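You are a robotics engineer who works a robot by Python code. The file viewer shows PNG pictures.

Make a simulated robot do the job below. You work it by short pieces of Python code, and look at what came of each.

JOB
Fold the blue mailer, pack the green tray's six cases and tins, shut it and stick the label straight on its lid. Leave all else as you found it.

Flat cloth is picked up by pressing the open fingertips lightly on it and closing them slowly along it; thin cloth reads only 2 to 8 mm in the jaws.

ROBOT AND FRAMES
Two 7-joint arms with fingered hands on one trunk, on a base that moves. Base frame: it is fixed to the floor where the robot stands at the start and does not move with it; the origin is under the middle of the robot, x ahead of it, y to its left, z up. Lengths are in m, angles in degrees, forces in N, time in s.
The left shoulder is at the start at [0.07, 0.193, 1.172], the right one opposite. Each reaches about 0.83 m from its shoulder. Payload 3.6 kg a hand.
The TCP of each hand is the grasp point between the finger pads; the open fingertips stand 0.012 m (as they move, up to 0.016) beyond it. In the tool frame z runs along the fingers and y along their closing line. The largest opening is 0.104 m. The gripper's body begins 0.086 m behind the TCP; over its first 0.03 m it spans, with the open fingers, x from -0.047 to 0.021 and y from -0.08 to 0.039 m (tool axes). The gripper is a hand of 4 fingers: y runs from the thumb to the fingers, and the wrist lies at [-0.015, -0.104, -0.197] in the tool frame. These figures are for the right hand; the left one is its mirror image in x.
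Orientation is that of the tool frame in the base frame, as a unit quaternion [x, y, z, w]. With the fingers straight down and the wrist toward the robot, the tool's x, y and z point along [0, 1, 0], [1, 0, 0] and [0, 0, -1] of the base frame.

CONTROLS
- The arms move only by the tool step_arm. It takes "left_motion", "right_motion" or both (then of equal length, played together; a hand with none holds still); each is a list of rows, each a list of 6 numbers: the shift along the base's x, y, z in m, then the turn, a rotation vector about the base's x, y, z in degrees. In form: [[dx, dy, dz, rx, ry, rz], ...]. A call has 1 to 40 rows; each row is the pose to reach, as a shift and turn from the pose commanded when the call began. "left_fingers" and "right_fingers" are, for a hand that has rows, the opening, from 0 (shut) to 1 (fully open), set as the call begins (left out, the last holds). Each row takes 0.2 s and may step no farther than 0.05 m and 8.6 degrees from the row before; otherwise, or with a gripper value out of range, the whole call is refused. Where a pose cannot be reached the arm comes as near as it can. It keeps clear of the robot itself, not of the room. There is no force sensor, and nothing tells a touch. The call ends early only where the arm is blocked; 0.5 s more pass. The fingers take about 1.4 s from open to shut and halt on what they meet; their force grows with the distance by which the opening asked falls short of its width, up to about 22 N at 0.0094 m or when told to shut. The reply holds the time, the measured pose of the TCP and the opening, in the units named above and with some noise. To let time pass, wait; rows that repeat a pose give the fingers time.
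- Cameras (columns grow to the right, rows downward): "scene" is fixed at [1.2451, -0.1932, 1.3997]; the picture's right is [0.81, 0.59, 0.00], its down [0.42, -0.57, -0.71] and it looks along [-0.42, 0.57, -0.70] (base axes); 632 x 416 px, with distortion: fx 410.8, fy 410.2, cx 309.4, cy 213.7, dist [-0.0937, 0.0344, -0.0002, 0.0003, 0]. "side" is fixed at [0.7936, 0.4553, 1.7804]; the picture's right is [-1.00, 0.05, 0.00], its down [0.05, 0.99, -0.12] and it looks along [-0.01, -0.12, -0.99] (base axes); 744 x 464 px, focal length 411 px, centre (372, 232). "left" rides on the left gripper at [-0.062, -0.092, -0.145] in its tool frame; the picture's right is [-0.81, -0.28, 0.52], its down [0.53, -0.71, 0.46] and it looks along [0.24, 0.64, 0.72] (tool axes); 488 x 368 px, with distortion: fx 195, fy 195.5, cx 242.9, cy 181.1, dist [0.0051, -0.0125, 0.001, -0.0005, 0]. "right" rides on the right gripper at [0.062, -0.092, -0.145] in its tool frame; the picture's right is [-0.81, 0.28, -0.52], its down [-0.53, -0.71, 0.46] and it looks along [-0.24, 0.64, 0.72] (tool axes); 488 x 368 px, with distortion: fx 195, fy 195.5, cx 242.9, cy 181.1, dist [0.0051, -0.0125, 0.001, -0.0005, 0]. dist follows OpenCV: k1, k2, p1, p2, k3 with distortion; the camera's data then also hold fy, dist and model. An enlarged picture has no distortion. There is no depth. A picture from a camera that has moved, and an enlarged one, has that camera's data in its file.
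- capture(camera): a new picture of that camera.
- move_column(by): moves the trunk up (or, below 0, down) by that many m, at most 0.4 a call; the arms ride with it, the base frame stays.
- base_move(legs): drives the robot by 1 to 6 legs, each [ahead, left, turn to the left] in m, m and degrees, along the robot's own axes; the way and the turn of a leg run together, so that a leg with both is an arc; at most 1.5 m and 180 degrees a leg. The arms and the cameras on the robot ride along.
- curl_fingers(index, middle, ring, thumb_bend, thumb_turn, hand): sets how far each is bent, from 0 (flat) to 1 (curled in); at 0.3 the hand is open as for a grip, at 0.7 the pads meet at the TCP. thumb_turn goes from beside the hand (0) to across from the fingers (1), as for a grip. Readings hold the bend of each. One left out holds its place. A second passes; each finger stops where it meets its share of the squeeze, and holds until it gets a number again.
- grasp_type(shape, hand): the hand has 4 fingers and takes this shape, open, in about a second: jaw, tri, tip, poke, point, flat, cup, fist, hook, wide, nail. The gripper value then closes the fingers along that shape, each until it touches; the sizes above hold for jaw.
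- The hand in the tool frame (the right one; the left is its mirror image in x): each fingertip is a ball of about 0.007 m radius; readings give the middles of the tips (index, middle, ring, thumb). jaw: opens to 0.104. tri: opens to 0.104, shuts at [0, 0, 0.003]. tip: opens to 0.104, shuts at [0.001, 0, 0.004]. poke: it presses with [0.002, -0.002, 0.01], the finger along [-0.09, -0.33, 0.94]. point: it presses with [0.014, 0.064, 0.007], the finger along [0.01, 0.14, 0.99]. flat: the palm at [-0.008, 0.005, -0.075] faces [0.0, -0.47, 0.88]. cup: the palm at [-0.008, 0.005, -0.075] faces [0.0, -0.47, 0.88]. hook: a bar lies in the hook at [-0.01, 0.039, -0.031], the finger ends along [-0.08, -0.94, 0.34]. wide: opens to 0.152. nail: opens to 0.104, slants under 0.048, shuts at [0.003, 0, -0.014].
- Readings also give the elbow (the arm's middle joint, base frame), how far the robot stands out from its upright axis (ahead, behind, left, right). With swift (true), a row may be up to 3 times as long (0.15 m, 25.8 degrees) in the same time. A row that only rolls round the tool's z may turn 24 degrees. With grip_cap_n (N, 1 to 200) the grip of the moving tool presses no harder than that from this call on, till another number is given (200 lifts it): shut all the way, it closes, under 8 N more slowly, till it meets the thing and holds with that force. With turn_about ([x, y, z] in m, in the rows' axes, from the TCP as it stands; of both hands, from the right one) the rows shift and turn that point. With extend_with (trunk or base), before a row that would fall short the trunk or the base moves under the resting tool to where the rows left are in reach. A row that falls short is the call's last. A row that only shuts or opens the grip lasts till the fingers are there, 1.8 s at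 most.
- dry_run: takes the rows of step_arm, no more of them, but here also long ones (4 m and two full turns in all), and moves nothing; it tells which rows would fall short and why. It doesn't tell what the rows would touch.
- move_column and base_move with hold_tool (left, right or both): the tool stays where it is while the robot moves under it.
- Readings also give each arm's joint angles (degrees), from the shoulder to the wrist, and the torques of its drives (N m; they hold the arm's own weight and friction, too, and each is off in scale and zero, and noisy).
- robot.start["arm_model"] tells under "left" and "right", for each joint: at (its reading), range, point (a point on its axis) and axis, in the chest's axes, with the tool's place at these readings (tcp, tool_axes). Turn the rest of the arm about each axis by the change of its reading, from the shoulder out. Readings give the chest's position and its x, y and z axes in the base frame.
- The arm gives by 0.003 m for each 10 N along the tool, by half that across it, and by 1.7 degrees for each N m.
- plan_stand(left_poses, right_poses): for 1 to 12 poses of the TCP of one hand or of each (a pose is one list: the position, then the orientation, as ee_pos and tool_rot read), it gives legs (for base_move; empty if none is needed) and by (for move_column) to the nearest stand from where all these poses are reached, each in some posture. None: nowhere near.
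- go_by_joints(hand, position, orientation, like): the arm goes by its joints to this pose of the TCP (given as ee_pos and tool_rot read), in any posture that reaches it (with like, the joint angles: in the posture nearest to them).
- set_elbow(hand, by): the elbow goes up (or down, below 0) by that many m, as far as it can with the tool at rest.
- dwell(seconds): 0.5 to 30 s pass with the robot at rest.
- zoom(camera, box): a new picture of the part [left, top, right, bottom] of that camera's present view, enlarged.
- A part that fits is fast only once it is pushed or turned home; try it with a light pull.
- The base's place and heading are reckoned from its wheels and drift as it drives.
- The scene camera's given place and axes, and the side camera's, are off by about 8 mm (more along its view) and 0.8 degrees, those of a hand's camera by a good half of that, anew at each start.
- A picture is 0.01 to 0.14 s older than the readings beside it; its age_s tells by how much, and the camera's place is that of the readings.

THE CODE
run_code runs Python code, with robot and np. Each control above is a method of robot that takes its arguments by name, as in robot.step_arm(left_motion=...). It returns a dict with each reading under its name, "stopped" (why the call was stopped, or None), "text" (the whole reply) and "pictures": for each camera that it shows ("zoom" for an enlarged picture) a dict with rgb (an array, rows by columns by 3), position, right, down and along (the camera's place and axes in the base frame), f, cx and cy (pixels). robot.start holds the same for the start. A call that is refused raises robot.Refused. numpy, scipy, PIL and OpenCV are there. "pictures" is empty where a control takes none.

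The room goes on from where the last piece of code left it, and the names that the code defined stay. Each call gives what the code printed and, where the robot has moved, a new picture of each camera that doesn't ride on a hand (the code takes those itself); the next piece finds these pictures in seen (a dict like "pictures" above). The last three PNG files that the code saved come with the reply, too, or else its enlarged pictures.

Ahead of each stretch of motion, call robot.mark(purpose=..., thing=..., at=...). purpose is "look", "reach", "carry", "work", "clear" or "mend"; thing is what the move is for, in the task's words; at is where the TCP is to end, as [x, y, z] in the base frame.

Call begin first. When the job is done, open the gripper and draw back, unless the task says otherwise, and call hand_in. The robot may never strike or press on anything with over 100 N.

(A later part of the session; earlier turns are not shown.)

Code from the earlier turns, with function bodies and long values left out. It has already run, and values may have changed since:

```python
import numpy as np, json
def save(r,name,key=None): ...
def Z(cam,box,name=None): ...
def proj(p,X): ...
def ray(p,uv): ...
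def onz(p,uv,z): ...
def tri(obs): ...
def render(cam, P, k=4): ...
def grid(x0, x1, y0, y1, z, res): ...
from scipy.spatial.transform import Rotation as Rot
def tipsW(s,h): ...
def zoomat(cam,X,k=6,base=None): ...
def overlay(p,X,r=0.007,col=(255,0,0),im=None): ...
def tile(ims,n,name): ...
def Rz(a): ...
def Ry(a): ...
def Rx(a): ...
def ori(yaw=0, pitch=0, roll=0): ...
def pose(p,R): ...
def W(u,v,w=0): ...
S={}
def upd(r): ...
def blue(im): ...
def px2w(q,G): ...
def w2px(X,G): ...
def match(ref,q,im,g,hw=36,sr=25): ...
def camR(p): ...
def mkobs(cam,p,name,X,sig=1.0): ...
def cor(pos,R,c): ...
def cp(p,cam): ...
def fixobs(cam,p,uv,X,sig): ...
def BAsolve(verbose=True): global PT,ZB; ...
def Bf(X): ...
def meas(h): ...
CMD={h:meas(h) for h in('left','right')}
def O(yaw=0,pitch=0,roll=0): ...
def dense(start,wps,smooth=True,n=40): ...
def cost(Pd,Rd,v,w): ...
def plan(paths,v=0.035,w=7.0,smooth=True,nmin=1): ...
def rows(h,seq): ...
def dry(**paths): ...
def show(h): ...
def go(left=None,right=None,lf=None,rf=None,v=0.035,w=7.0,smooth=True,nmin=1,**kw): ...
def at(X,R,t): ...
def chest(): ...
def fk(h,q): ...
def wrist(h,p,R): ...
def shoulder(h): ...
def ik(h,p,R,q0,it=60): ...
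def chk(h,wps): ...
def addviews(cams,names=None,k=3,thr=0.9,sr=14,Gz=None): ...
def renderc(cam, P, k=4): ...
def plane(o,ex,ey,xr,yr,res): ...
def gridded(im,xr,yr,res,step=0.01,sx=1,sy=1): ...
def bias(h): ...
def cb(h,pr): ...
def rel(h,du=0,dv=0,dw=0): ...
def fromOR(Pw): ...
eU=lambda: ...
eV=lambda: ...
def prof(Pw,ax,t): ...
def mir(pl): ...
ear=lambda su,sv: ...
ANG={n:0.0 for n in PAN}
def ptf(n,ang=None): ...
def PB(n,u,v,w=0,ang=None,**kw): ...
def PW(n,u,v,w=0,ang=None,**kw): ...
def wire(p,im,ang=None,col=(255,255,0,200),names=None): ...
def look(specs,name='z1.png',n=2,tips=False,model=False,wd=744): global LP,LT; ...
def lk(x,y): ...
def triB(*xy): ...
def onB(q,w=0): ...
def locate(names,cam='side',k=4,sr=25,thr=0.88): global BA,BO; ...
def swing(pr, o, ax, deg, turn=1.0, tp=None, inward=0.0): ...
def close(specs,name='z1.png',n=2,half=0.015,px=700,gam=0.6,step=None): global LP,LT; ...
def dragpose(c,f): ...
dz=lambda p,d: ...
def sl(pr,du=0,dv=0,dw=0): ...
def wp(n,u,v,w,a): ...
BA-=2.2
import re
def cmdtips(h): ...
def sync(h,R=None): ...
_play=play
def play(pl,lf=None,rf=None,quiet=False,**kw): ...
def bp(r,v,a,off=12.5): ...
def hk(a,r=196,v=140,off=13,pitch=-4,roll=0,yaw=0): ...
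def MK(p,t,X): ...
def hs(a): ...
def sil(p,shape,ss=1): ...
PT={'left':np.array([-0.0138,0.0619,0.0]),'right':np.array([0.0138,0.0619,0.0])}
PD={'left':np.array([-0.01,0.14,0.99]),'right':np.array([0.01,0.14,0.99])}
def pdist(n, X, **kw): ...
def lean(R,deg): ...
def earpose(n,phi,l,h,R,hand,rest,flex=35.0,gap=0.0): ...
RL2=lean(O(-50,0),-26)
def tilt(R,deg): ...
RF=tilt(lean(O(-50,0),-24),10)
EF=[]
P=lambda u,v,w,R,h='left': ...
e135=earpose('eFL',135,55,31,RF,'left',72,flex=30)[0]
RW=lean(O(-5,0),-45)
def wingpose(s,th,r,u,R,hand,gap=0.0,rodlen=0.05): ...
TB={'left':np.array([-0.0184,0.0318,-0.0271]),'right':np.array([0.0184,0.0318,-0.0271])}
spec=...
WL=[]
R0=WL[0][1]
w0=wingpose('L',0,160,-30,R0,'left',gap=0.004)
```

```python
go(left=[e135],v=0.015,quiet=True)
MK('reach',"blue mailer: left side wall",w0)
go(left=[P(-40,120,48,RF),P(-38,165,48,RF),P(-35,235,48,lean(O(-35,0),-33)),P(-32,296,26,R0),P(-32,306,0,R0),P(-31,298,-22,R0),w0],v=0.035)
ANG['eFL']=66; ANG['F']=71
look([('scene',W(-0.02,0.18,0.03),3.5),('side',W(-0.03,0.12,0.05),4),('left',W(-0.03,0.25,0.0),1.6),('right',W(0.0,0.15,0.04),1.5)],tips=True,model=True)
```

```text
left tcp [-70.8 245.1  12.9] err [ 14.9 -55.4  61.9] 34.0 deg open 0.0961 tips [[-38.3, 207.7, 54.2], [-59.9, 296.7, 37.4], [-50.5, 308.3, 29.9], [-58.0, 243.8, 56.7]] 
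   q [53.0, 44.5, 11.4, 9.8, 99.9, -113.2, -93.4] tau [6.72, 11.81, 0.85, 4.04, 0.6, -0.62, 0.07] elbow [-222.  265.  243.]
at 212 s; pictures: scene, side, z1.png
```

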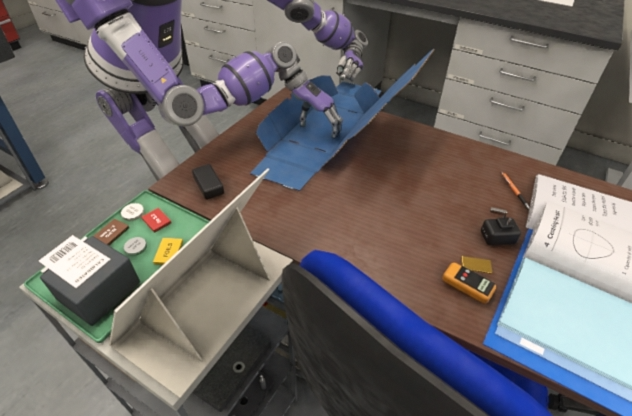

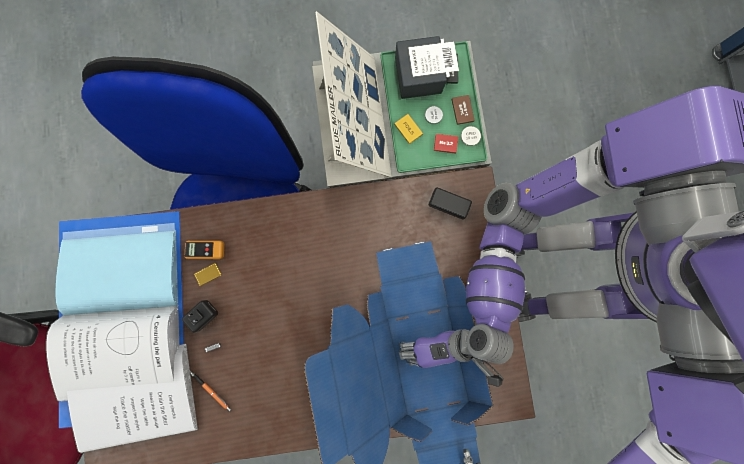

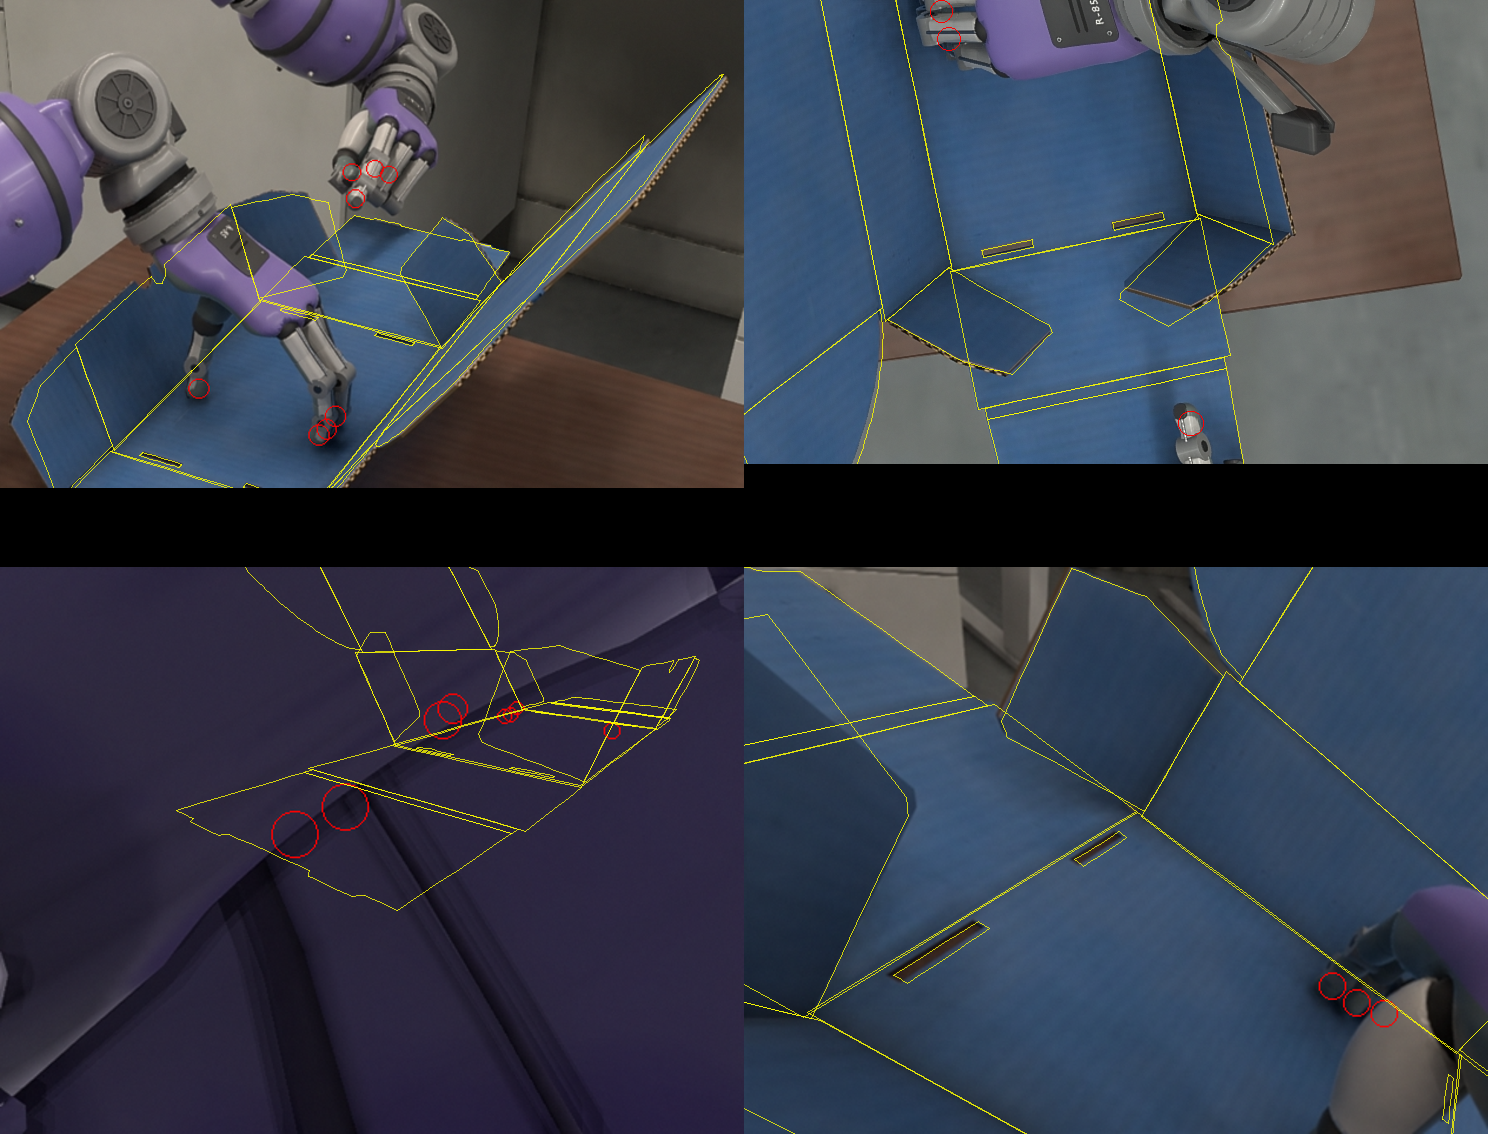

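```python
import types
used=set()
for k,f in list(globals().items()):
    if isinstance(f,types.FunctionType):
        def names(c):
            s=set(c.co_names)
            for x in c.co_consts:
                if isinstance(x,types.CodeType): s|=names(x)
            return s
        for n in names(f.__code__):
            if n in globals() and not isinstance(globals()[n],(types.FunctionType,types.ModuleType,type)): used.add((n,k))
d={}
for n,k in used: d.setdefault(n,[]).append(k)
print(d)
print({k:v for k,v in S.items() if 'reach' in k or 'short' in k or 'allow' in k})
```

```text
{'PT': ['wingpose', 'P', 'earpose', 'BAsolve', 'addviews'], 'FB': ['locate'], 'BA': ['sl', 'O', 'Bf', 'W', 'rel', 'eV', 'locate', 'eU'], 'T': ['play', 'tipsW', 'cp', 'fixobs', 'renderc', 'fk', 'chest', 'BAsolve', 'sync', 'fromOR', 'show', 'mkobs', 'locate', 'rows', 'ik'], 'CMD': ['rel', 'sync', '_play', 'bias', 'plan', 'show', 'rows', 'play'], 'A_': ['ear'], 'BO': ['onB', 'W', 'locate', 'Bf'], 'robot': ['close', 'addviews', 'render', 'MK', 'renderc', '_play', 'zoomat', 'cmdtips', 'Z', 'look', 'dry'], 'AM': ['fk', 'ik'], 'PAN': ['pdist', 'sil', 'wire', 'ptf'], 'LP': ['close', 'lk', 'look'], 'CP': ['fromOR'], 'ANG': ['PB', 'ptf', 'pdist'], 'x': ['BAsolve', 'minimize'], 'D': ['dragpose'], 'S': ['chest', 'meas', 'sync', 'show', 'chk', 'play', 'look', 'shoulder', 'upd'], 'CAL': ['cp', 'BAsolve'], 'CAMS': ['BAsolve'], 'BO1': ['dragpose'], 'BI': ['cb'], 'REF': ['addviews'], 'eW': ['close'], 'REFB': ['locate'], 'HK': ['hk'], 'ZOBS': ['BAsolve'], 'LT': ['lk', 'look', 'close'], 'G': ['BAsolve', 'addviews', 'fromOR'], 'PD': ['earpose', 'wingpose'], 'F': ['BAsolve', 'addviews'], 'OR': ['fromOR', 'addviews'], 'FIX': ['fixobs', 'BAsolve'], 'ZB': ['BAsolve', 'addviews'], 'OBS': ['BAsolve', 'addviews'], 'R0':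 ['ori']}
{"left joints allow a turn about the tool's z of": [0.0, 0.0], "right joints allow a turn about the tool's z of": [40.0, -150.0], 'left hand out of reach, approached as far as the arm can': 'row 8 (row 8: joint 6 at its end (1 is at the shoulder); short by 0.003 m and 3.0 degrees)'}
at 212 s; pictures: none, as the robot has not moved
```

```python
_R0=np.array([[0,1,0],[1,0,0],[0,0,-1.]]).T
RW0=R0.copy(); R0=_R0.copy()
def ori(yaw=0,pitch=0,roll=0): return Rz(yaw)@Rx(roll)@Ry(-pitch)@_R0
print(np.abs(lean(O(-50,0),-26)-RL2).max())
Tt,txt=cmdtips('left'); print(txt[:900]); print(Tt)
f=np.array(S['left_fingertips']); Rk,rm=Rot.align_vectors(Tt-Tt.mean(0),f-f.mean(0)); Rk=Rk.as_matrix(); pk=(Tt-f@Rk.T).mean(0)
pm,Rm=meas('left'); print(Bf(pk),Bf(pm),rm,np.degrees(Rot.from_matrix(Rk@Rm.T).as_rotvec()))
# the rows as they were sent
CMD['left']=e135
wrong=lean(Rz(BA-35)@RW0,-33)
pl=plan({'left':[P(-40,120,48,RF),P(-38,165,48,RF),P(-35,235,48,wrong),P(-32,296,26,RW0),P(-32,306,0,RW0),P(-31,298,-22,RW0),w0]},0.035,7.0,True,1)['left']
for i in (6,7,8): print(i+1,Bf(pl[i][0]),np.degrees(Rot.from_matrix(pl[i][1]@Rk.T).as_rotvec()).round(2),np.degrees(Rot.from_matrix(pl[i][1]@Rm.T).as_rotvec()).round(2))
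```

```text
0.0
every row is in reach
left fingertips at the last pose, as now bent (base frame): [[0.613, 0.865, 0.794], [0.578, 0.95, 0.778], [0.586, 0.962, 0.771], [0.587, 0.898, 0.797]]
[[0.613 0.865 0.794]
 [0.578 0.95  0.778]
 [0.586 0.962 0.771]
 [0.587 0.898 0.797]]
[-0.0691  0.2462  0.0108] [-0.0708  0.2451  0.0129] 0.0012412632797233058 [ 0.8054 -1.1289  0.0901]
7 [-0.0687  0.2439  0.0126] [ 2.84 -0.    0.62] [ 3.65 -1.13  0.68]
8 [-0.0703  0.2478  0.0103] [-3.18  3.01 -0.39] [-2.38  1.88 -0.29]
9 [-0.072   0.2521  0.0083] [-9.2   6.02 -1.4 ] [-8.41  4.89 -1.26]
at 212 s; pictures: scene, side
```

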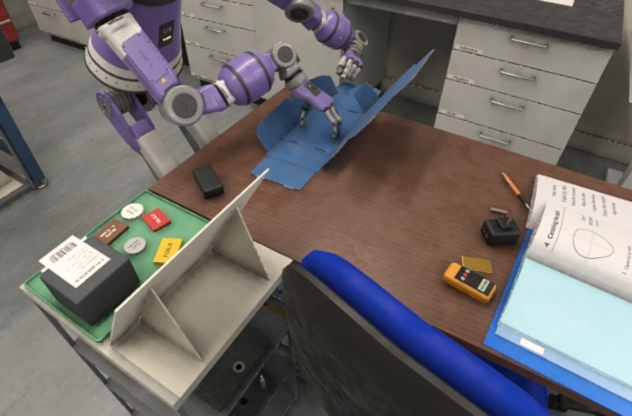

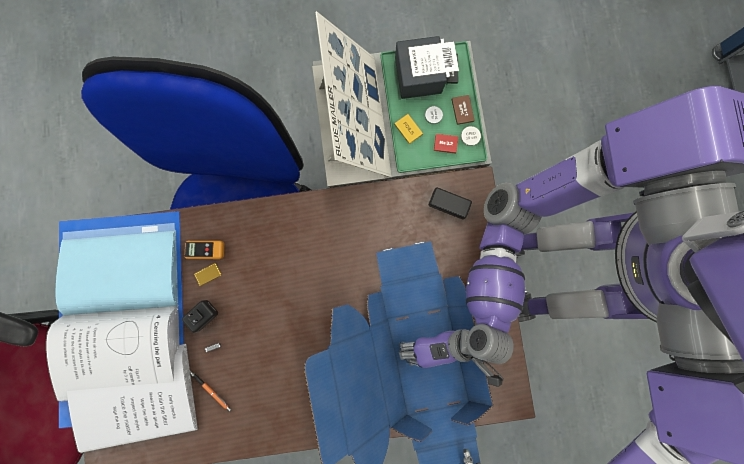

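```python
def fsync(h):
    acc=[]
    for k in range(10):
        d=k*0.0001; t=robot.dry_run(**{h+'_motion':[[d,d,d,0,0,0]]})['text']; m=re.search(h+r' fingertips[^\[]*(\[\[.*?\]\])',t); acc.append(np.array(json.loads(m.group(1)))-d)
    T_=np.mean(acc,0); f=np.array(S[h+'_fingertips']); Rk,rm=Rot.align_vectors(T_-T_.mean(0),f-f.mean(0)); Rk=Rk.as_matrix(); pk=(T_-f@Rk.T).mean(0)
    pm,Rm=meas(h); print('cmd',(Bf(pk)*1000).round(1),'meas',(Bf(pm)*1000).round(1),'res %.4f'%rm,np.degrees(Rot.from_matrix(Rk@Rm.T).as_rotvec()).round(2)); CMD[h]=(pk,Rk)
def play(pl,lf=None,rf=None,quiet=False,**kw):
    r=_play(pl,lf,rf,quiet,**kw)
    bad=[k for k in r if 'out of reach' in k or 'short' in k]
    if bad:
        print('NOTE:',[(k,r[k]) for k in bad])
        for h in pl: fsync(h)
    return r
fsync('left')
pth=[P(-36,250,48,lean(O(-28,0),-48)),P(-32,296,26,RW0),P(-32,306,0,RW0),P(-31,298,-22,RW0),w0]
pl=plan({'left':pth}); print(len(pl['left'])); print(robot.dry_run(left_motion=rows('left',pl['left']))['text'][:400])
```

```text
cmd [-70.  246.2  11.3] meas [-70.8 245.1  12.9] res 0.0007 [ 0.71  0.   -0.04]
8
every row is in reach
left fingertips at the last pose, as now bent (base frame): [[0.609, 0.935, 0.714], [0.54, 0.994, 0.728], [0.538, 1.009, 0.722], [0.576, 0.951, 0.731]]
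at 212 s; pictures: scene, side
```

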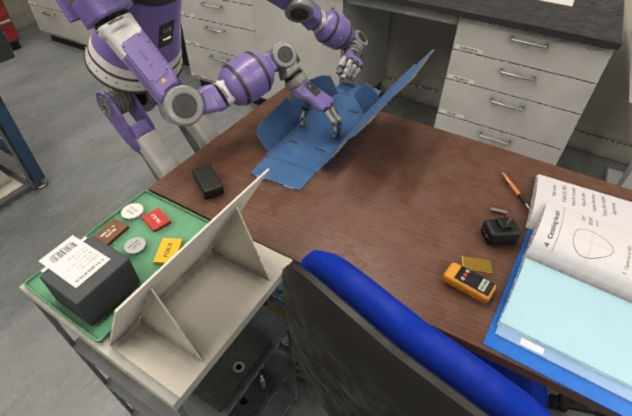

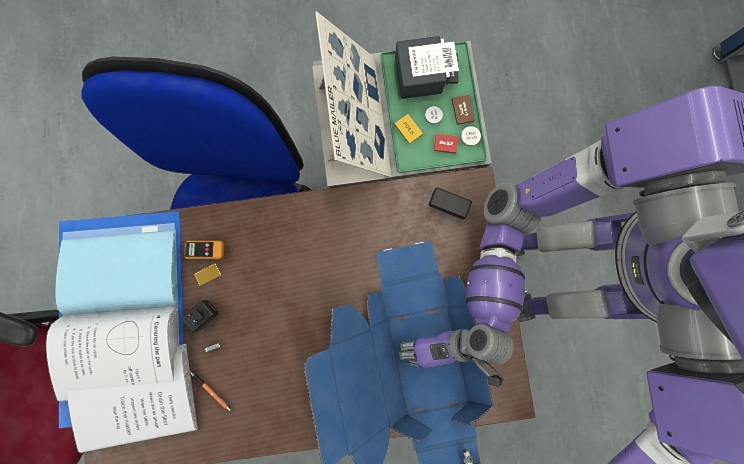

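```python
MK('reach',"blue mailer: left side wall",w0)
play(plan({'left':pth},v=0.028,w=6))
ANG['eFL']=70; ANG['F']=63
look([('scene',W(-0.02,0.2,0.02),4.5),('left',W(-0.03,0.25,0.0),1.6)],tips=True,model=True)
```

```text
left tcp [-87.7 299.6 -48.5] err [-2.  -1.   0.5] 0.9 deg open 0.0961 tips [[-31.1, 277.0, -27.4], [-91.8, 346.4, -14.2], [-91.0, 361.9, -20.4], [-62.0, 298.7, -10.8]] 
   q [19.3, 41.2, 27.5, 46.0, 107.0, -82.1, -64.1] tau [2.53, 12.31, 3.73, 4.69, 0.96, -0.31, 0.02] elbow [-349.  270.  201.]
at 214 s; pictures: scene, side, z1.png
```

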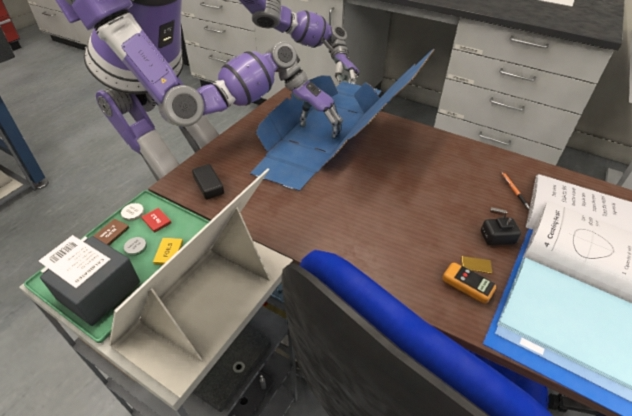

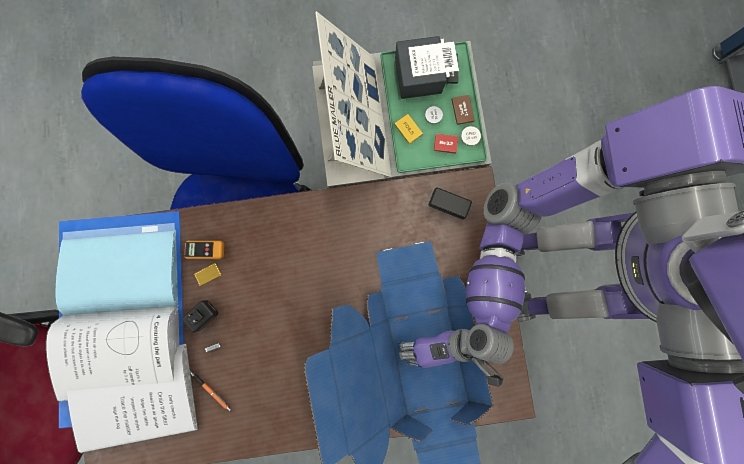

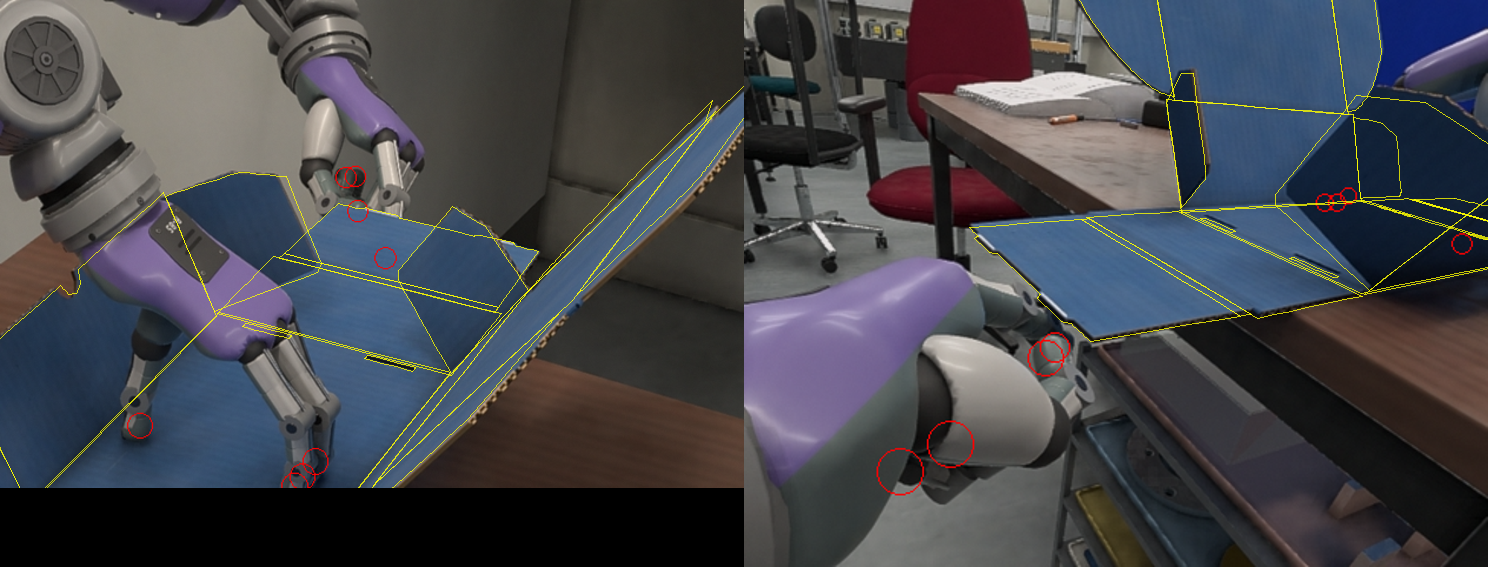

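```python
MK('work',"blue mailer: raise the left side wall",WL[-1])
go(left=WL[:7],v=0.028)
ANG['oL']=88; ANG['eFL']=90; ANG['eBL']=90
look([('scene',W(0,0.1,0.08),3.5),('side',W(0,0.12,0.05),4),('left',W(-0.03,0.12,0.06),1.4),('right',W(0.0,0.12,0.05),1.3)],tips=True,model=True)
```

```text
left tcp [-47.4 168.6  56.7] err [-0.9 -0.2  2.5] 0.8 deg open 0.0 tips [[-6.6, 130.5, 91.0], [-46.6, 214.7, 92.2], [-39.5, 229.1, 87.7], [-34.6, 160.1, 99.7]] 
   q [12.7, 34.9, 27.6, 87.0, 106.8, -79.6, -54.5] tau [3.75, 8.95, 3.48, 5.38, 0.92, -0.16, -0.03] elbow [-383.  247.  181.]
at 216 s; pictures: scene, side, z1.png
```

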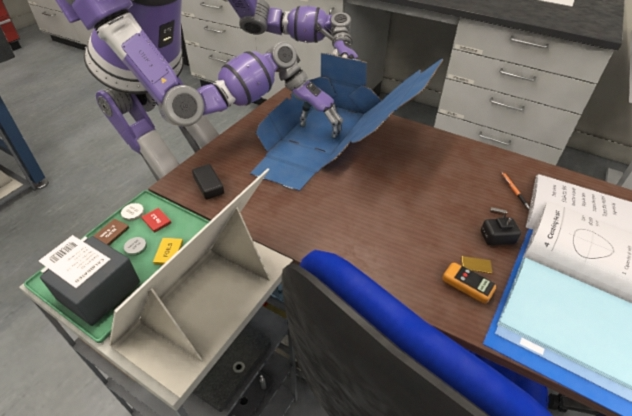

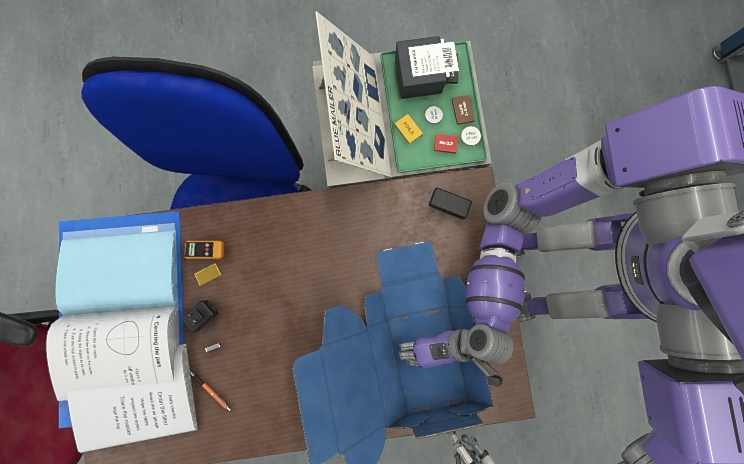

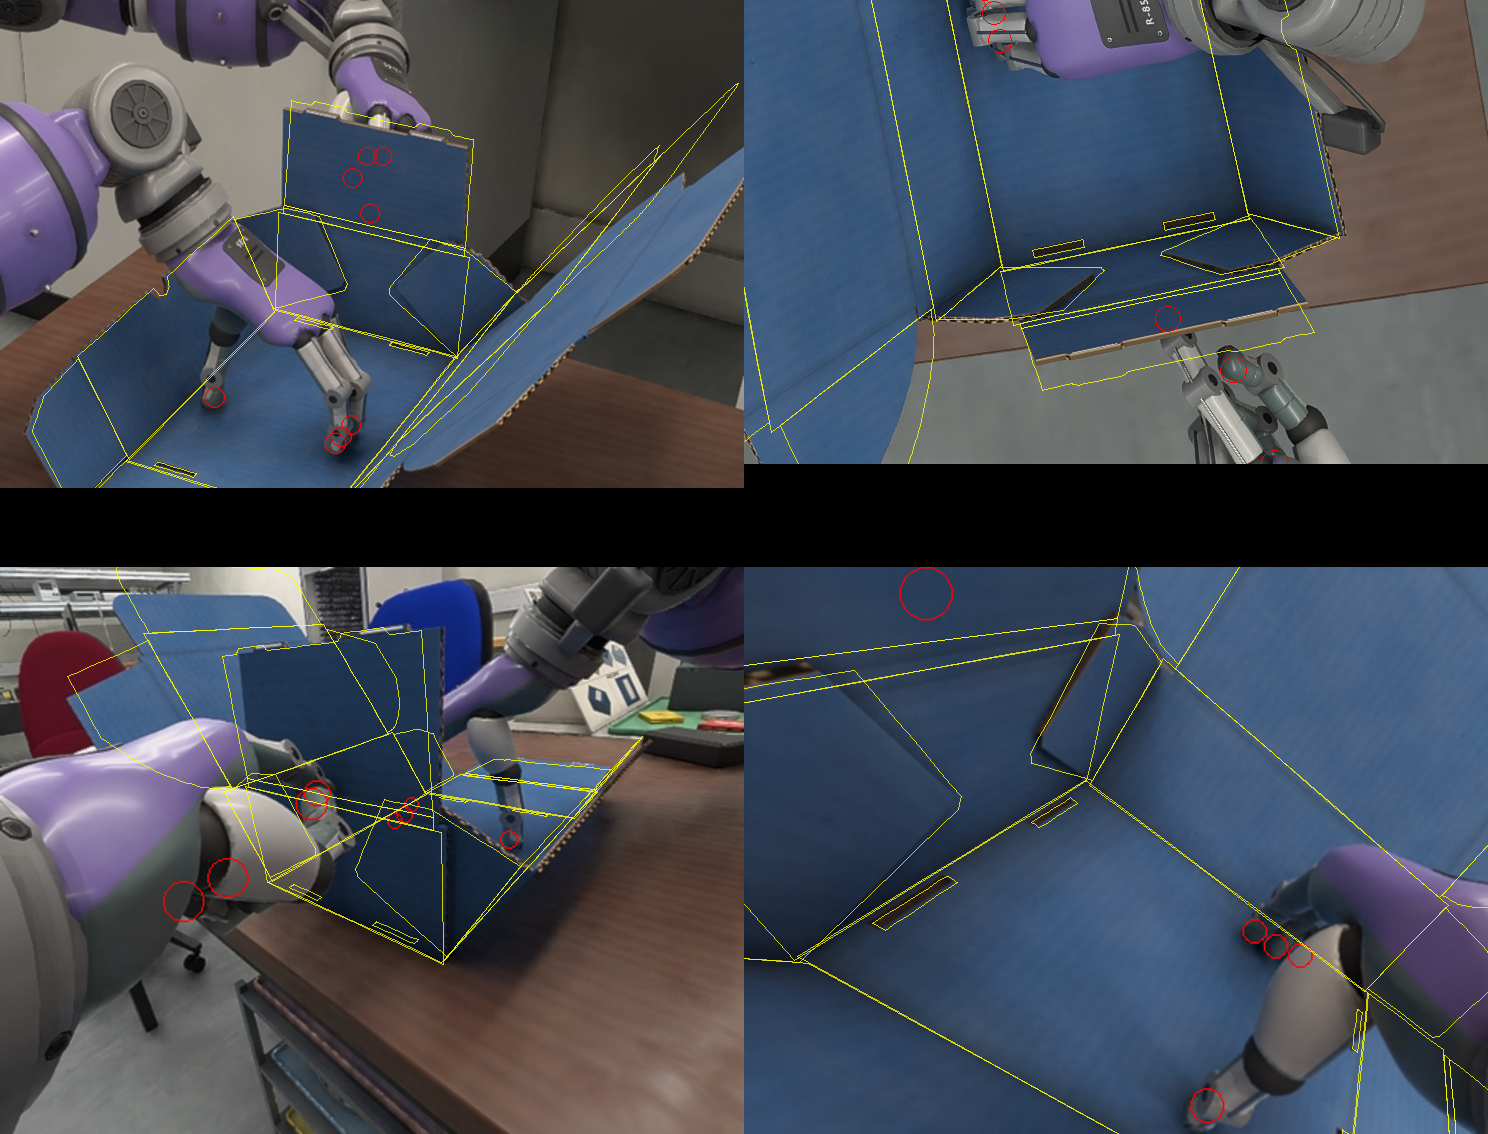

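```python
ANG.update(F=61,B=52,lid=-4,oL=88,sL=4,iL=5,eFL=89,eBL=89)
def toolview(cam,h,x0,yr=(-0.11,0.11),zr=(-0.16,0.03),res=0.0003,k=5,flip=False):
    p,R=meas(h); o=p+R@np.array([x0,0,0])
    Pw=plane(o,R[:,1],R[:,2],yr,zr,res); im=renderc(cam,Pw,k)
    return gridded(im,yr,zr,res,step=0.01)
a=toolview('scene','right',-0.035,k=6); b=toolview('scene','right',-0.007,k=6)
tile([a,b],2,'z1.png'); print(S['right_fingertips'],S['right_bend'])
```

```text
[[0.0059, 0.0522, 0.0042], [-0.011, 0.0512, 0.0041], [-0.0268, 0.0524, -0.0002], [0.0003, -0.0515, 0.0025]] [0.36, 0.36, 0.36, 0.36, 0.98]
at 216 s; pictures: z1.png
```

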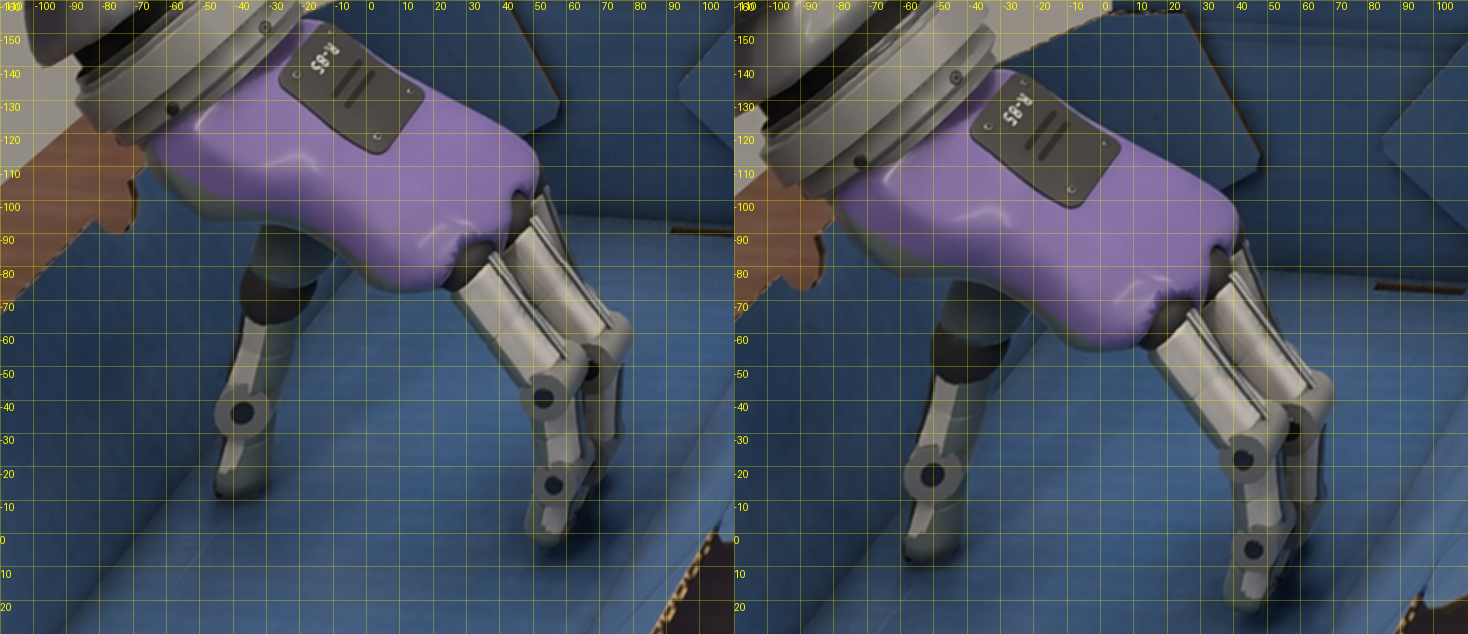

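```python
def rot2(pts,c,a):
    ca,sa=np.cos(a),np.sin(a); d=pts-c; return c+np.stack([d[:,0],d[:,1]*ca+d[:,2]*sa,-d[:,1]*sa+d[:,2]*ca],1)
def chain(pts,rs,n=5):
    P_=[];r_=[]
    for i in range(len(pts)-1):
        for t in np.linspace(0,1,n,endpoint=False): P_.append(pts[i]*(1-t)+pts[i+1]*t); r_.append(rs[i]*(1-t)+rs[i+1]*t)
    return np.array(P_+[pts[-1]]),np.array(r_+[rs[-1]])
def digit(pts,ty):
    # turn the digit about its first point till its tip has this y
    d=pts[-1]-pts[0]; L=np.hypot(d[1],d[2]); a=np.arcsin((ty-pts[0][1])/L)-np.arctan2(d[1],d[2]); return rot2(pts,pts[0],a)
def hand(h,op):
    ty=0.007+0.052*op; parts={}
    for n,x0,x1,dz in (('index',0.010,0.006,0.004),('middle',-0.010,-0.011,0.004),('ring',-0.029,-0.0275,0.0)):
        pts=np.array([[x0,0.030,-0.080+dz],[(x0+x1)/2,0.053,-0.041+dz],[x1,0.056,-0.0145+dz],[x1,0.0524,dz]])
        parts[n]=chain(digit(pts,ty),[0.0095,0.008,0.0075,0.007])
    pts=np.array([[0,-0.028,-0.092],[0,-0.039,-0.055],[0,-0.0505,-0.0175],[0,-0.0515,0.0025]])
    parts['thumb']=chain(digit(pts,-ty-0.0005),[0.016,0.012,0.0085,0.0075])
    a,ra=chain(np.array([[-0.026,-0.045,-0.118],[-0.028,0.018,-0.088]]),[0.021,0.017]); b,rb=chain(np.array([[0.0,-0.045,-0.118],[0.004,0.018,-0.088]]),[0.021,0.017]); c,rc=chain(np.array([[-0.012,-0.045,-0.118],[-0.012,0.018,-0.088]]),[0.021,0.017])
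    parts['palm']=(np.vstack([a,b,c]),np.hstack([ra,rb,rc]))
    parts['wrist']=(np.array([[-0.015,-0.062,-0.141],[-0.015,-0.085,-0.172],[-0.015,-0.104,-0.197]]),np.array([0.042,0.045,0.05]))
    parts['cam']=(np.array([[0.062,-0.092,-0.145],[0.04,-0.092,-0.16]]),np.array([0.018,0.012]))
    if h=='left': parts={k:(p*np.array([-1,1,1]),r) for k,(p,r) in parts.items()}
    return parts
def tip(h,op,n): return hand(h,op)[n][0][-1]
def clear(h,ps,op,panels,parts=None,**kw):
    out={}; H=hand(h,op)
    for k in (parts or H):
        Q,r=H[k]; X=ps[0]+Q@ps[1].T
        for n in panels:
            if n=='desk': out[(k,n)]=(Bf(X)[:,2]+0.0025-r).min()*1000
            else: out[(k,n)]=(pdist(n,X,**kw)[0]-r-0.00125).min()*1000
    return out
def near(d,thr=10): return {k[0]+'/'+k[1]:round(float(v),1) for k,v in d.items() if v<thr}
def wallB(ps,op,phi=0):
    # the least back-wall angle at which the right ear is in front of the fingers
    last=None
    for B in np.arange(100,40,-1.):
        d=clear('right',ps,op,['eBR','B'],['index','middle','ring'],B=B,eBR=phi); k=min(d,key=d.get)
        if d[k]<0 and last is not None: return B+1,k
        if d[k]>=0: last=B
    return None,None
for yw,ln,pt,uT,vT in ((-15,15,12,18,-108),(-15,15,18,22,-108),(-20,10,18,22,-108),(-10,20,18,22,-110),(-25,10,20,25,-104)):
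    Rr=lean(O(yw,pt),ln); ps=at(W(uT/1000,vT/1000,0.0075),Rr,tip('right',1.0,'thumb'))
    print((yw,ln,pt),'tips',[(Bf(ps[0]+Rr@tip('right',1.0,n))*1000).round().tolist() for n in ('index','ring')],wallB(ps,1.0),near(clear('right',ps,1.0,['eBR','dR','lid','F','eFR','desk'],B=52)))
    for op,dp in ((0.7,3),(0.55,6),(0.4,6),(0.3,6)):
        R2=lean(O(yw,pt+dp),ln); p2=(ps[0],R2); t=Bf(p2[0]+R2@tip('right',op,'thumb')); p2=sl(p2,0,0,0.0075-t[2]); B,k=wallB(p2,op)
        print('    op',op,'thumb',(t*1000).round(),'B',B,k,near(clear('right',p2,op,['eBR','dR','lid','F','eFR','desk'],B=B or 90,F=85,lid=-2)))
```

```text
(-15, 15, 12) tips [[132.0, -137.0, 23.0], [122.0, -169.0, 19.0]] (np.float64(82.0), ('middle', 'eBR')) {'index/eBR': -8.3, 'index/dR': 9.1, 'middle/eBR': -9.1, 'ring/eBR': -8.4, 'thumb/desk': 2.5}
    op 0.7 thumb [  34. -111.    4.] B 85.0 ('ring', 'eBR') {'index/eBR': 6.4, 'index/dR': -10.6, 'middle/eBR': 0.4, 'middle/dR': 4.1, 'ring/eBR': 0.2, 'thumb/desk': 2.5, 'palm/dR': -1.6}
    op 0.55 thumb [  43. -113.    2.] B 90.0 ('ring', 'eBR') {'index/eBR': 8.7, 'index/dR': -6.2, 'middle/eBR': 2.5, 'middle/dR': 1.3, 'ring/eBR': 1.0, 'thumb/desk': 2.5, 'palm/dR': -6.4}
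    op 0.4 thumb [  50. -116.    4.] B 92.0 ('ring', 'eBR') {'index/eBR': 8.7, 'index/dR': -2.6, 'middle/eBR': 2.6, 'middle/dR': 2.7, 'ring/eBR': 0.6, 'thumb/desk': 2.5, 'palm/dR': -10.2}
    op 0.3 thumb [  55. -118.    5.] B 94.0 ('ring', 'eBR') {'index/eBR': 9.6, 'index/dR': 0.9, 'middle/eBR': 3.7, 'middle/dR': 4.7, 'middle/desk': 9.6, 'ring/eBR': 0.3, 'ring/desk': 9.2, 'thumb/desk': 2.5, 'palm/dR': -14.0}
(-15, 15, 18) tips [[133.0, -140.0, 35.0], [123.0, -172.0, 31.0]] (np.float64(77.0), ('middle', 'eBR')) {'index/eBR': -6.7, 'index/dR': 7.8, 'middle/eBR': -7.9, 'ring/eBR': -7.1, 'thumb/desk': 2.5}
    op 0.7 thumb [  38. -112.    5.] B 84.0 ('middle', 'eBR') {'index/eBR': 6.9, 'index/dR': -9.0, 'middle/eBR': 1.0, 'middle/dR': 5.3, 'ring/eBR': 1.4, 'thumb/desk': 2.5, 'palm/dR': 7.4}
    op 0.55 thumb [  47. -114.    5.] B 88.0 ('ring', 'eBR') {'index/eBR': 6.9, 'index/dR': -9.3, 'middle/eBR': 0.9, 'middle/dR': 2.6, 'ring/eBR': 0.3, 'thumb/desk': 2.5, 'palm/dR': 4.1}
    op 0.4 thumb [  54. -117.    7.] B 94.0 ('ring', 'eBR') {'index/eBR': 9.6, 'index/dR': -4.8, 'middle/eBR': 3.4, 'middle/dR': -0.8, 'ring/eBR': 0.8, 'thumb/desk': 2.5, 'palm/dR': -7.5}
    op 0.3 thumb [  58. -119.    9.] B 96.0 ('ring', 'eBR') {'index/eBR': 9.8, 'index/dR': -1.3, 'middle/eBR': 3.6, 'middle/dR': 1.2, 'ring/eBR': 0.7, 'thumb/eBR': 8.3, 'thumb/desk': 2.5, 'palm/dR': -11.3}
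(-20, 10, 18) tips [[130.0, -147.0, 36.0], [118.0, -178.0, 35.0]] (np.float64(75.0), ('middle', 'eBR')) {'index/eBR': -7.5, 'middle/eBR': -7.7, 'ring/eBR': -8.7, 'thumb/desk': 2.5}
    op 0.7 thumb [  38. -114.    5.] B 83.0 ('middle', 'eBR') {'index/eBR': 5.8, 'index/dR': -7.1, 'middle/eBR': 0.3, 'middle/dR': 4.7, 'ring/eBR': 0.3, 'thumb/desk': 2.5}
    op 0.55 thumb [  46. -116.    5.] B 90.0 ('ring', 'eBR') {'index/eBR': 8.8, 'index/dR': -8.7, 'middle/eBR': 2.4, 'middle/dR': -1.2, 'ring/eBR': 0.7, 'thumb/desk': 2.5, 'palm/dR': 0.9}
    op 0.4 thumb [  53. -119.    8.] B 94.0 ('ring', 'eBR') {'index/eBR': 9.5, 'index/dR': -5.3, 'middle/eBR': 3.6, 'middle/dR': -5.5, 'ring/eBR': 0.5, 'ring/dR': 8.9, 'thumb/desk': 2.5, 'palm/dR': -7.0}
    op 0.3 thumb [  57. -121.   10.] B 98.0 ('ring', 'eBR') {'index/dR': 1.8, 'middle/eBR': 5.2, 'middle/dR': -2.3, 'ring/eBR': 1.0, 'ring/dR': 7.3, 'thumb/eBR': 8.9, 'thumb/desk': 2.5, 'palm/dR': -14.6}
(-10, 20, 18) tips [[135.0, -135.0, 36.0], [128.0, -167.0, 28.0]] (np.float64(77.0), ('middle', 'eBR')) {'index/eBR': -5.3, 'index/dR': 6.2, 'middle/eBR': -8.6, 'ring/eBR': -6.6, 'thumb/desk': 2.5}
    op 0.7 thumb [  39. -112.    6.] B 83.0 ('middle', 'eBR') {'index/eBR': 6.1, 'index/dR': -7.2, 'middle/eBR': 0.6, 'middle/dR': 9.6, 'ring/eBR': 0.4, 'thumb/desk': 2.5, 'palm/dR': 8.5}
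    op 0.55 thumb [  47. -114.    5.] B 88.0 ('ring', 'eBR') {'index/eBR': 7.0, 'index/dR': -8.4, 'middle/eBR': 0.9, 'middle/dR': 6.2, 'ring/eBR': 0.0, 'thumb/desk': 2.5, 'palm/dR': 3.6}
    op 0.4 thumb [  54. -116.    8.] B 92.0 ('ring', 'eBR') {'index/eBR': 7.2, 'index/dR': -8.3, 'middle/eBR': 1.3, 'middle/dR': 5.6, 'ring/eBR': 0.6, 'thumb/desk': 2.5, 'palm/dR': -4.1}
    op 0.3 thumb [  59. -118.    9.] B 95.0 ('ring', 'eBR') {'index/eBR': 8.5, 'index/dR': -3.0, 'middle/eBR': 3.1, 'middle/dR': 7.3, 'ring/eBR': 0.8, 'thumb/eBR': 7.8, 'thumb/desk': 2.5, 'palm/dR': -9.6}
(-25, 10, 20) tips [[129.0, -152.0, 39.0], [114.0, -182.0, 37.0]] (np.float64(76.0), ('middle', 'eBR')) {'index/eBR': -7.6, 'middle/eBR': -6.8, 'ring/eBR': -7.7, 'thumb/desk': 2.5}
    op 0.7 thumb [  40. -111.    6.] B 85.0 ('ring', 'eBR') {'index/eBR': 7.4, 'index/dR': -8.3, 'middle/eBR': 1.3, 'middle/dR': 3.7, 'ring/eBR': 0.6, 'thumb/desk': 2.5, 'palm/dR': 8.0}
    op 0.55 thumb [  48. -115.    6.] B 92.0 ('ring', 'eBR') {'index/dR': -10.2, 'middle/eBR': 3.1, 'middle/dR': -2.6, 'ring/eBR': 0.6, 'thumb/desk': 2.5, 'palm/dR': -1.8}
    op 0.4 thumb [  55. -118.    8.] B 97.0 ('ring', 'eBR') {'index/dR': -0.9, 'middle/eBR': 5.3, 'middle/dR': -7.1, 'ring/eBR': 0.8, 'ring/dR': 6.0, 'thumb/desk': 2.5, 'palm/dR': -11.6, 'palm/lid': 8.8}
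    op 0.3 thumb [  59. -121.   10.] B 100.0 ('ring', 'eBR') {'index/dR': 4.3, 'middle/eBR': 6.0, 'middle/dR': -2.7, 'ring/eBR': 0.6, 'ring/dR': 5.0, 'thumb/eBR': 6.9, 'thumb/desk': 2.5, 'palm/dR': -17.2, 'palm/lid': 6.2}
at 216 s; pictures: none, as the robot has not moved
```

```python
def yawb(R,deg): return Rz(deg)@R
def LR(yw,ln,pt=0): return yawb(lean(O(0,pt),ln),yw)
def thumb_on(n,u,v,R,op,h='left',off=0.0075+0.0025,**kw):
    return at(PW(n,u,v,-off*1000,**kw),R,tip(h,op,'thumb'))
def wallBL(ps,op,lid=-2):
    last=None
    for B in np.arange(105,40,-1.):
        d=clear('left',ps,op,['dL','lid','B'],['index','middle','ring'],B=B,lid=lid); k=min(d,key=d.get)
        if d[k]<0 and last is not None: return float(B+1),k
        if d[k]>=0: last=B
    return None,None
def rep(ps,op,**kw):
    B,k=wallBL(ps,op); kw.setdefault('B',B or 55)
    print('   tips',[(Bf(ps[0]+ps[1]@tip('left',op,n))*1000).round().tolist() for n in ('thumb','index','ring')],'B',B,k,near(clear('left',ps,op,['dL','lid','B','oL','sL','iL','eBL','eFL','desk'],**kw),6),'d %.3f'%np.linalg.norm(wrist('left',*ps)-shoulder('left')))
flat=dict(sL=0,iL=0)
print('A')
for th,r,yw,u in ((35,85,0,38),(50,84,-3,40),(70,80,-10,42),(88,77,-15,44)):
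    rep(thumb_on('oL',u,118+r,LR(yw,-55),1.0,oL=th,**flat),1.0,oL=th,B=54,lid=-4,**flat)
print('B')
for u,yw,r in ((20,-15,77),(0,-14,80),(-15,-12,90),(-25,-10,100),(-28,-8,115)):
    rep(thumb_on('oL',u,118+r,LR(yw,-55),1.0,oL=89,**flat),1.0,oL=89,lid=-2,**flat)
print('C')
for psi,r,u,yw,ln in ((0,35,-28,-8,-55),(30,35,-28,-3,-55),(60,35,-27,3,-55),(90,33,-26,8,-52),(110,33,-25,8,-45)):
    kw=dict(oL=91,sL=psi/2,iL=psi/2,eBL=92,eFL=92,F=90)
    rep(thumb_on('iL',u,205.6+r,LR(yw,ln),1.0,**kw),1.0,lid=-2,**kw)
```

```text
A
   tips [[38.0, 193.0, 40.0], [156.0, 188.0, 44.0], [156.0, 210.0, 19.0]] B None None {'thumb/oL': 0.9, 'thumb/sL': -0.1, 'thumb/iL': -7.0} d 0.552
   tips [[40.0, 179.0, 58.0], [158.0, 168.0, 61.0], [159.0, 190.0, 36.0]] B None None {'thumb/oL': 0.5, 'thumb/sL': 0.0, 'thumb/iL': 0.7} d 0.544
   tips [[42.0, 154.0, 71.0], [158.0, 128.0, 75.0], [162.0, 151.0, 50.0]] B 62.0 ('index', 'dL') {'index/dL': -8.7, 'thumb/oL': 0.0, 'thumb/sL': 0.1, 'thumb/iL': 2.8} d 0.542
   tips [[44.0, 130.0, 76.0], [157.0, 94.0, 79.0], [163.0, 116.0, 54.0]] B 67.0 ('index', 'dL') {'index/dL': -7.9, 'index/lid': 3.4, 'middle/dL': -9.6, 'ring/dL': 2.2, 'thumb/oL': -0.0, 'thumb/sL': 0.9, 'thumb/iL': 5.0, 'thumb/eBL': 4.6} d 0.541
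B
   tips [[20.0, 128.0, 76.0], [133.0, 93.0, 80.0], [139.0, 115.0, 55.0]] B 77.0 ('index', 'dL') {'index/dL': 2.0, 'thumb/oL': -0.0, 'thumb/sL': 0.9, 'thumb/iL': 5.0, 'thumb/eBL': 3.3, 'palm/dL': -12.8} d 0.523
   tips [[-0.0, 128.0, 79.0], [114.0, 95.0, 83.0], [119.0, 117.0, 58.0]] B 85.0 ('index', 'dL') {'index/dL': 0.0, 'thumb/oL': -0.0, 'thumb/sL': 0.1, 'thumb/iL': 2.8, 'palm/dL': -12.5} d 0.504
   tips [[-15.0, 128.0, 89.0], [100.0, 99.0, 93.0], [105.0, 121.0, 68.0]] B 92.0 ('index', 'dL') {'index/dL': 0.1, 'middle/dL': 5.4, 'thumb/oL': 3.8, 'thumb/sL': 0.3, 'thumb/iL': -0.0, 'palm/dL': -14.3} d 0.485
   tips [[-25.0, 129.0, 99.0], [91.0, 103.0, 103.0], [95.0, 125.0, 78.0]] B 97.0 ('index', 'dL') {'index/dL': 1.9, 'middle/dL': 4.5, 'thumb/iL': -0.0, 'palm/dL': -11.8} d 0.468
   tips [[-28.0, 129.0, 114.0], [89.0, 108.0, 118.0], [92.0, 130.0, 93.0]] B 98.0 ('index', 'dL') {'index/dL': 1.7, 'middle/dL': 2.7, 'thumb/iL': 0.0, 'palm/dL': -9.0} d 0.455
C
   tips [[-28.0, 125.0, 122.0], [89.0, 103.0, 126.0], [92.0, 126.0, 100.0]] B 98.0 ('index', 'dL') {'index/dL': 2.5, 'middle/dL': 2.5, 'thumb/iL': -0.0, 'palm/dL': -12.4} d 0.449
   tips [[-28.0, 104.0, 121.0], [90.0, 93.0, 125.0], [91.0, 116.0, 100.0]] B 100.0 ('ring', 'dL') {'index/dL': 4.4, 'middle/dL': 2.7, 'ring/dL': 2.3, 'thumb/iL': 0.0, 'palm/dL': -15.3} d 0.426
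   tips [[-27.0, 87.0, 110.0], [92.0, 88.0, 114.0], [90.0, 111.0, 89.0]] B 104.0 ('ring', 'dL') {'middle/dL': 5.5, 'ring/dL': 2.2, 'thumb/iL': 0.0, 'palm/dL': -15.3} d 0.409
   tips [[-26.0, 79.0, 93.0], [92.0, 90.0, 96.0], [89.0, 114.0, 73.0]] B None None {'middle/eBL': -0.4, 'ring/oL': 3.1, 'ring/eBL': -8.2, 'thumb/iL': -0.0} d 0.396
   tips [[-25.0, 77.0, 80.0], [93.0, 88.0, 83.0], [89.0, 114.0, 62.0]] B None None {'middle/oL': 5.7, 'middle/eBL': -5.8, 'ring/oL': 3.8, 'ring/eBL': -7.8, 'thumb/iL': 0.0} d 0.387
at 216 s; pictures: none, as the robot has not moved
```

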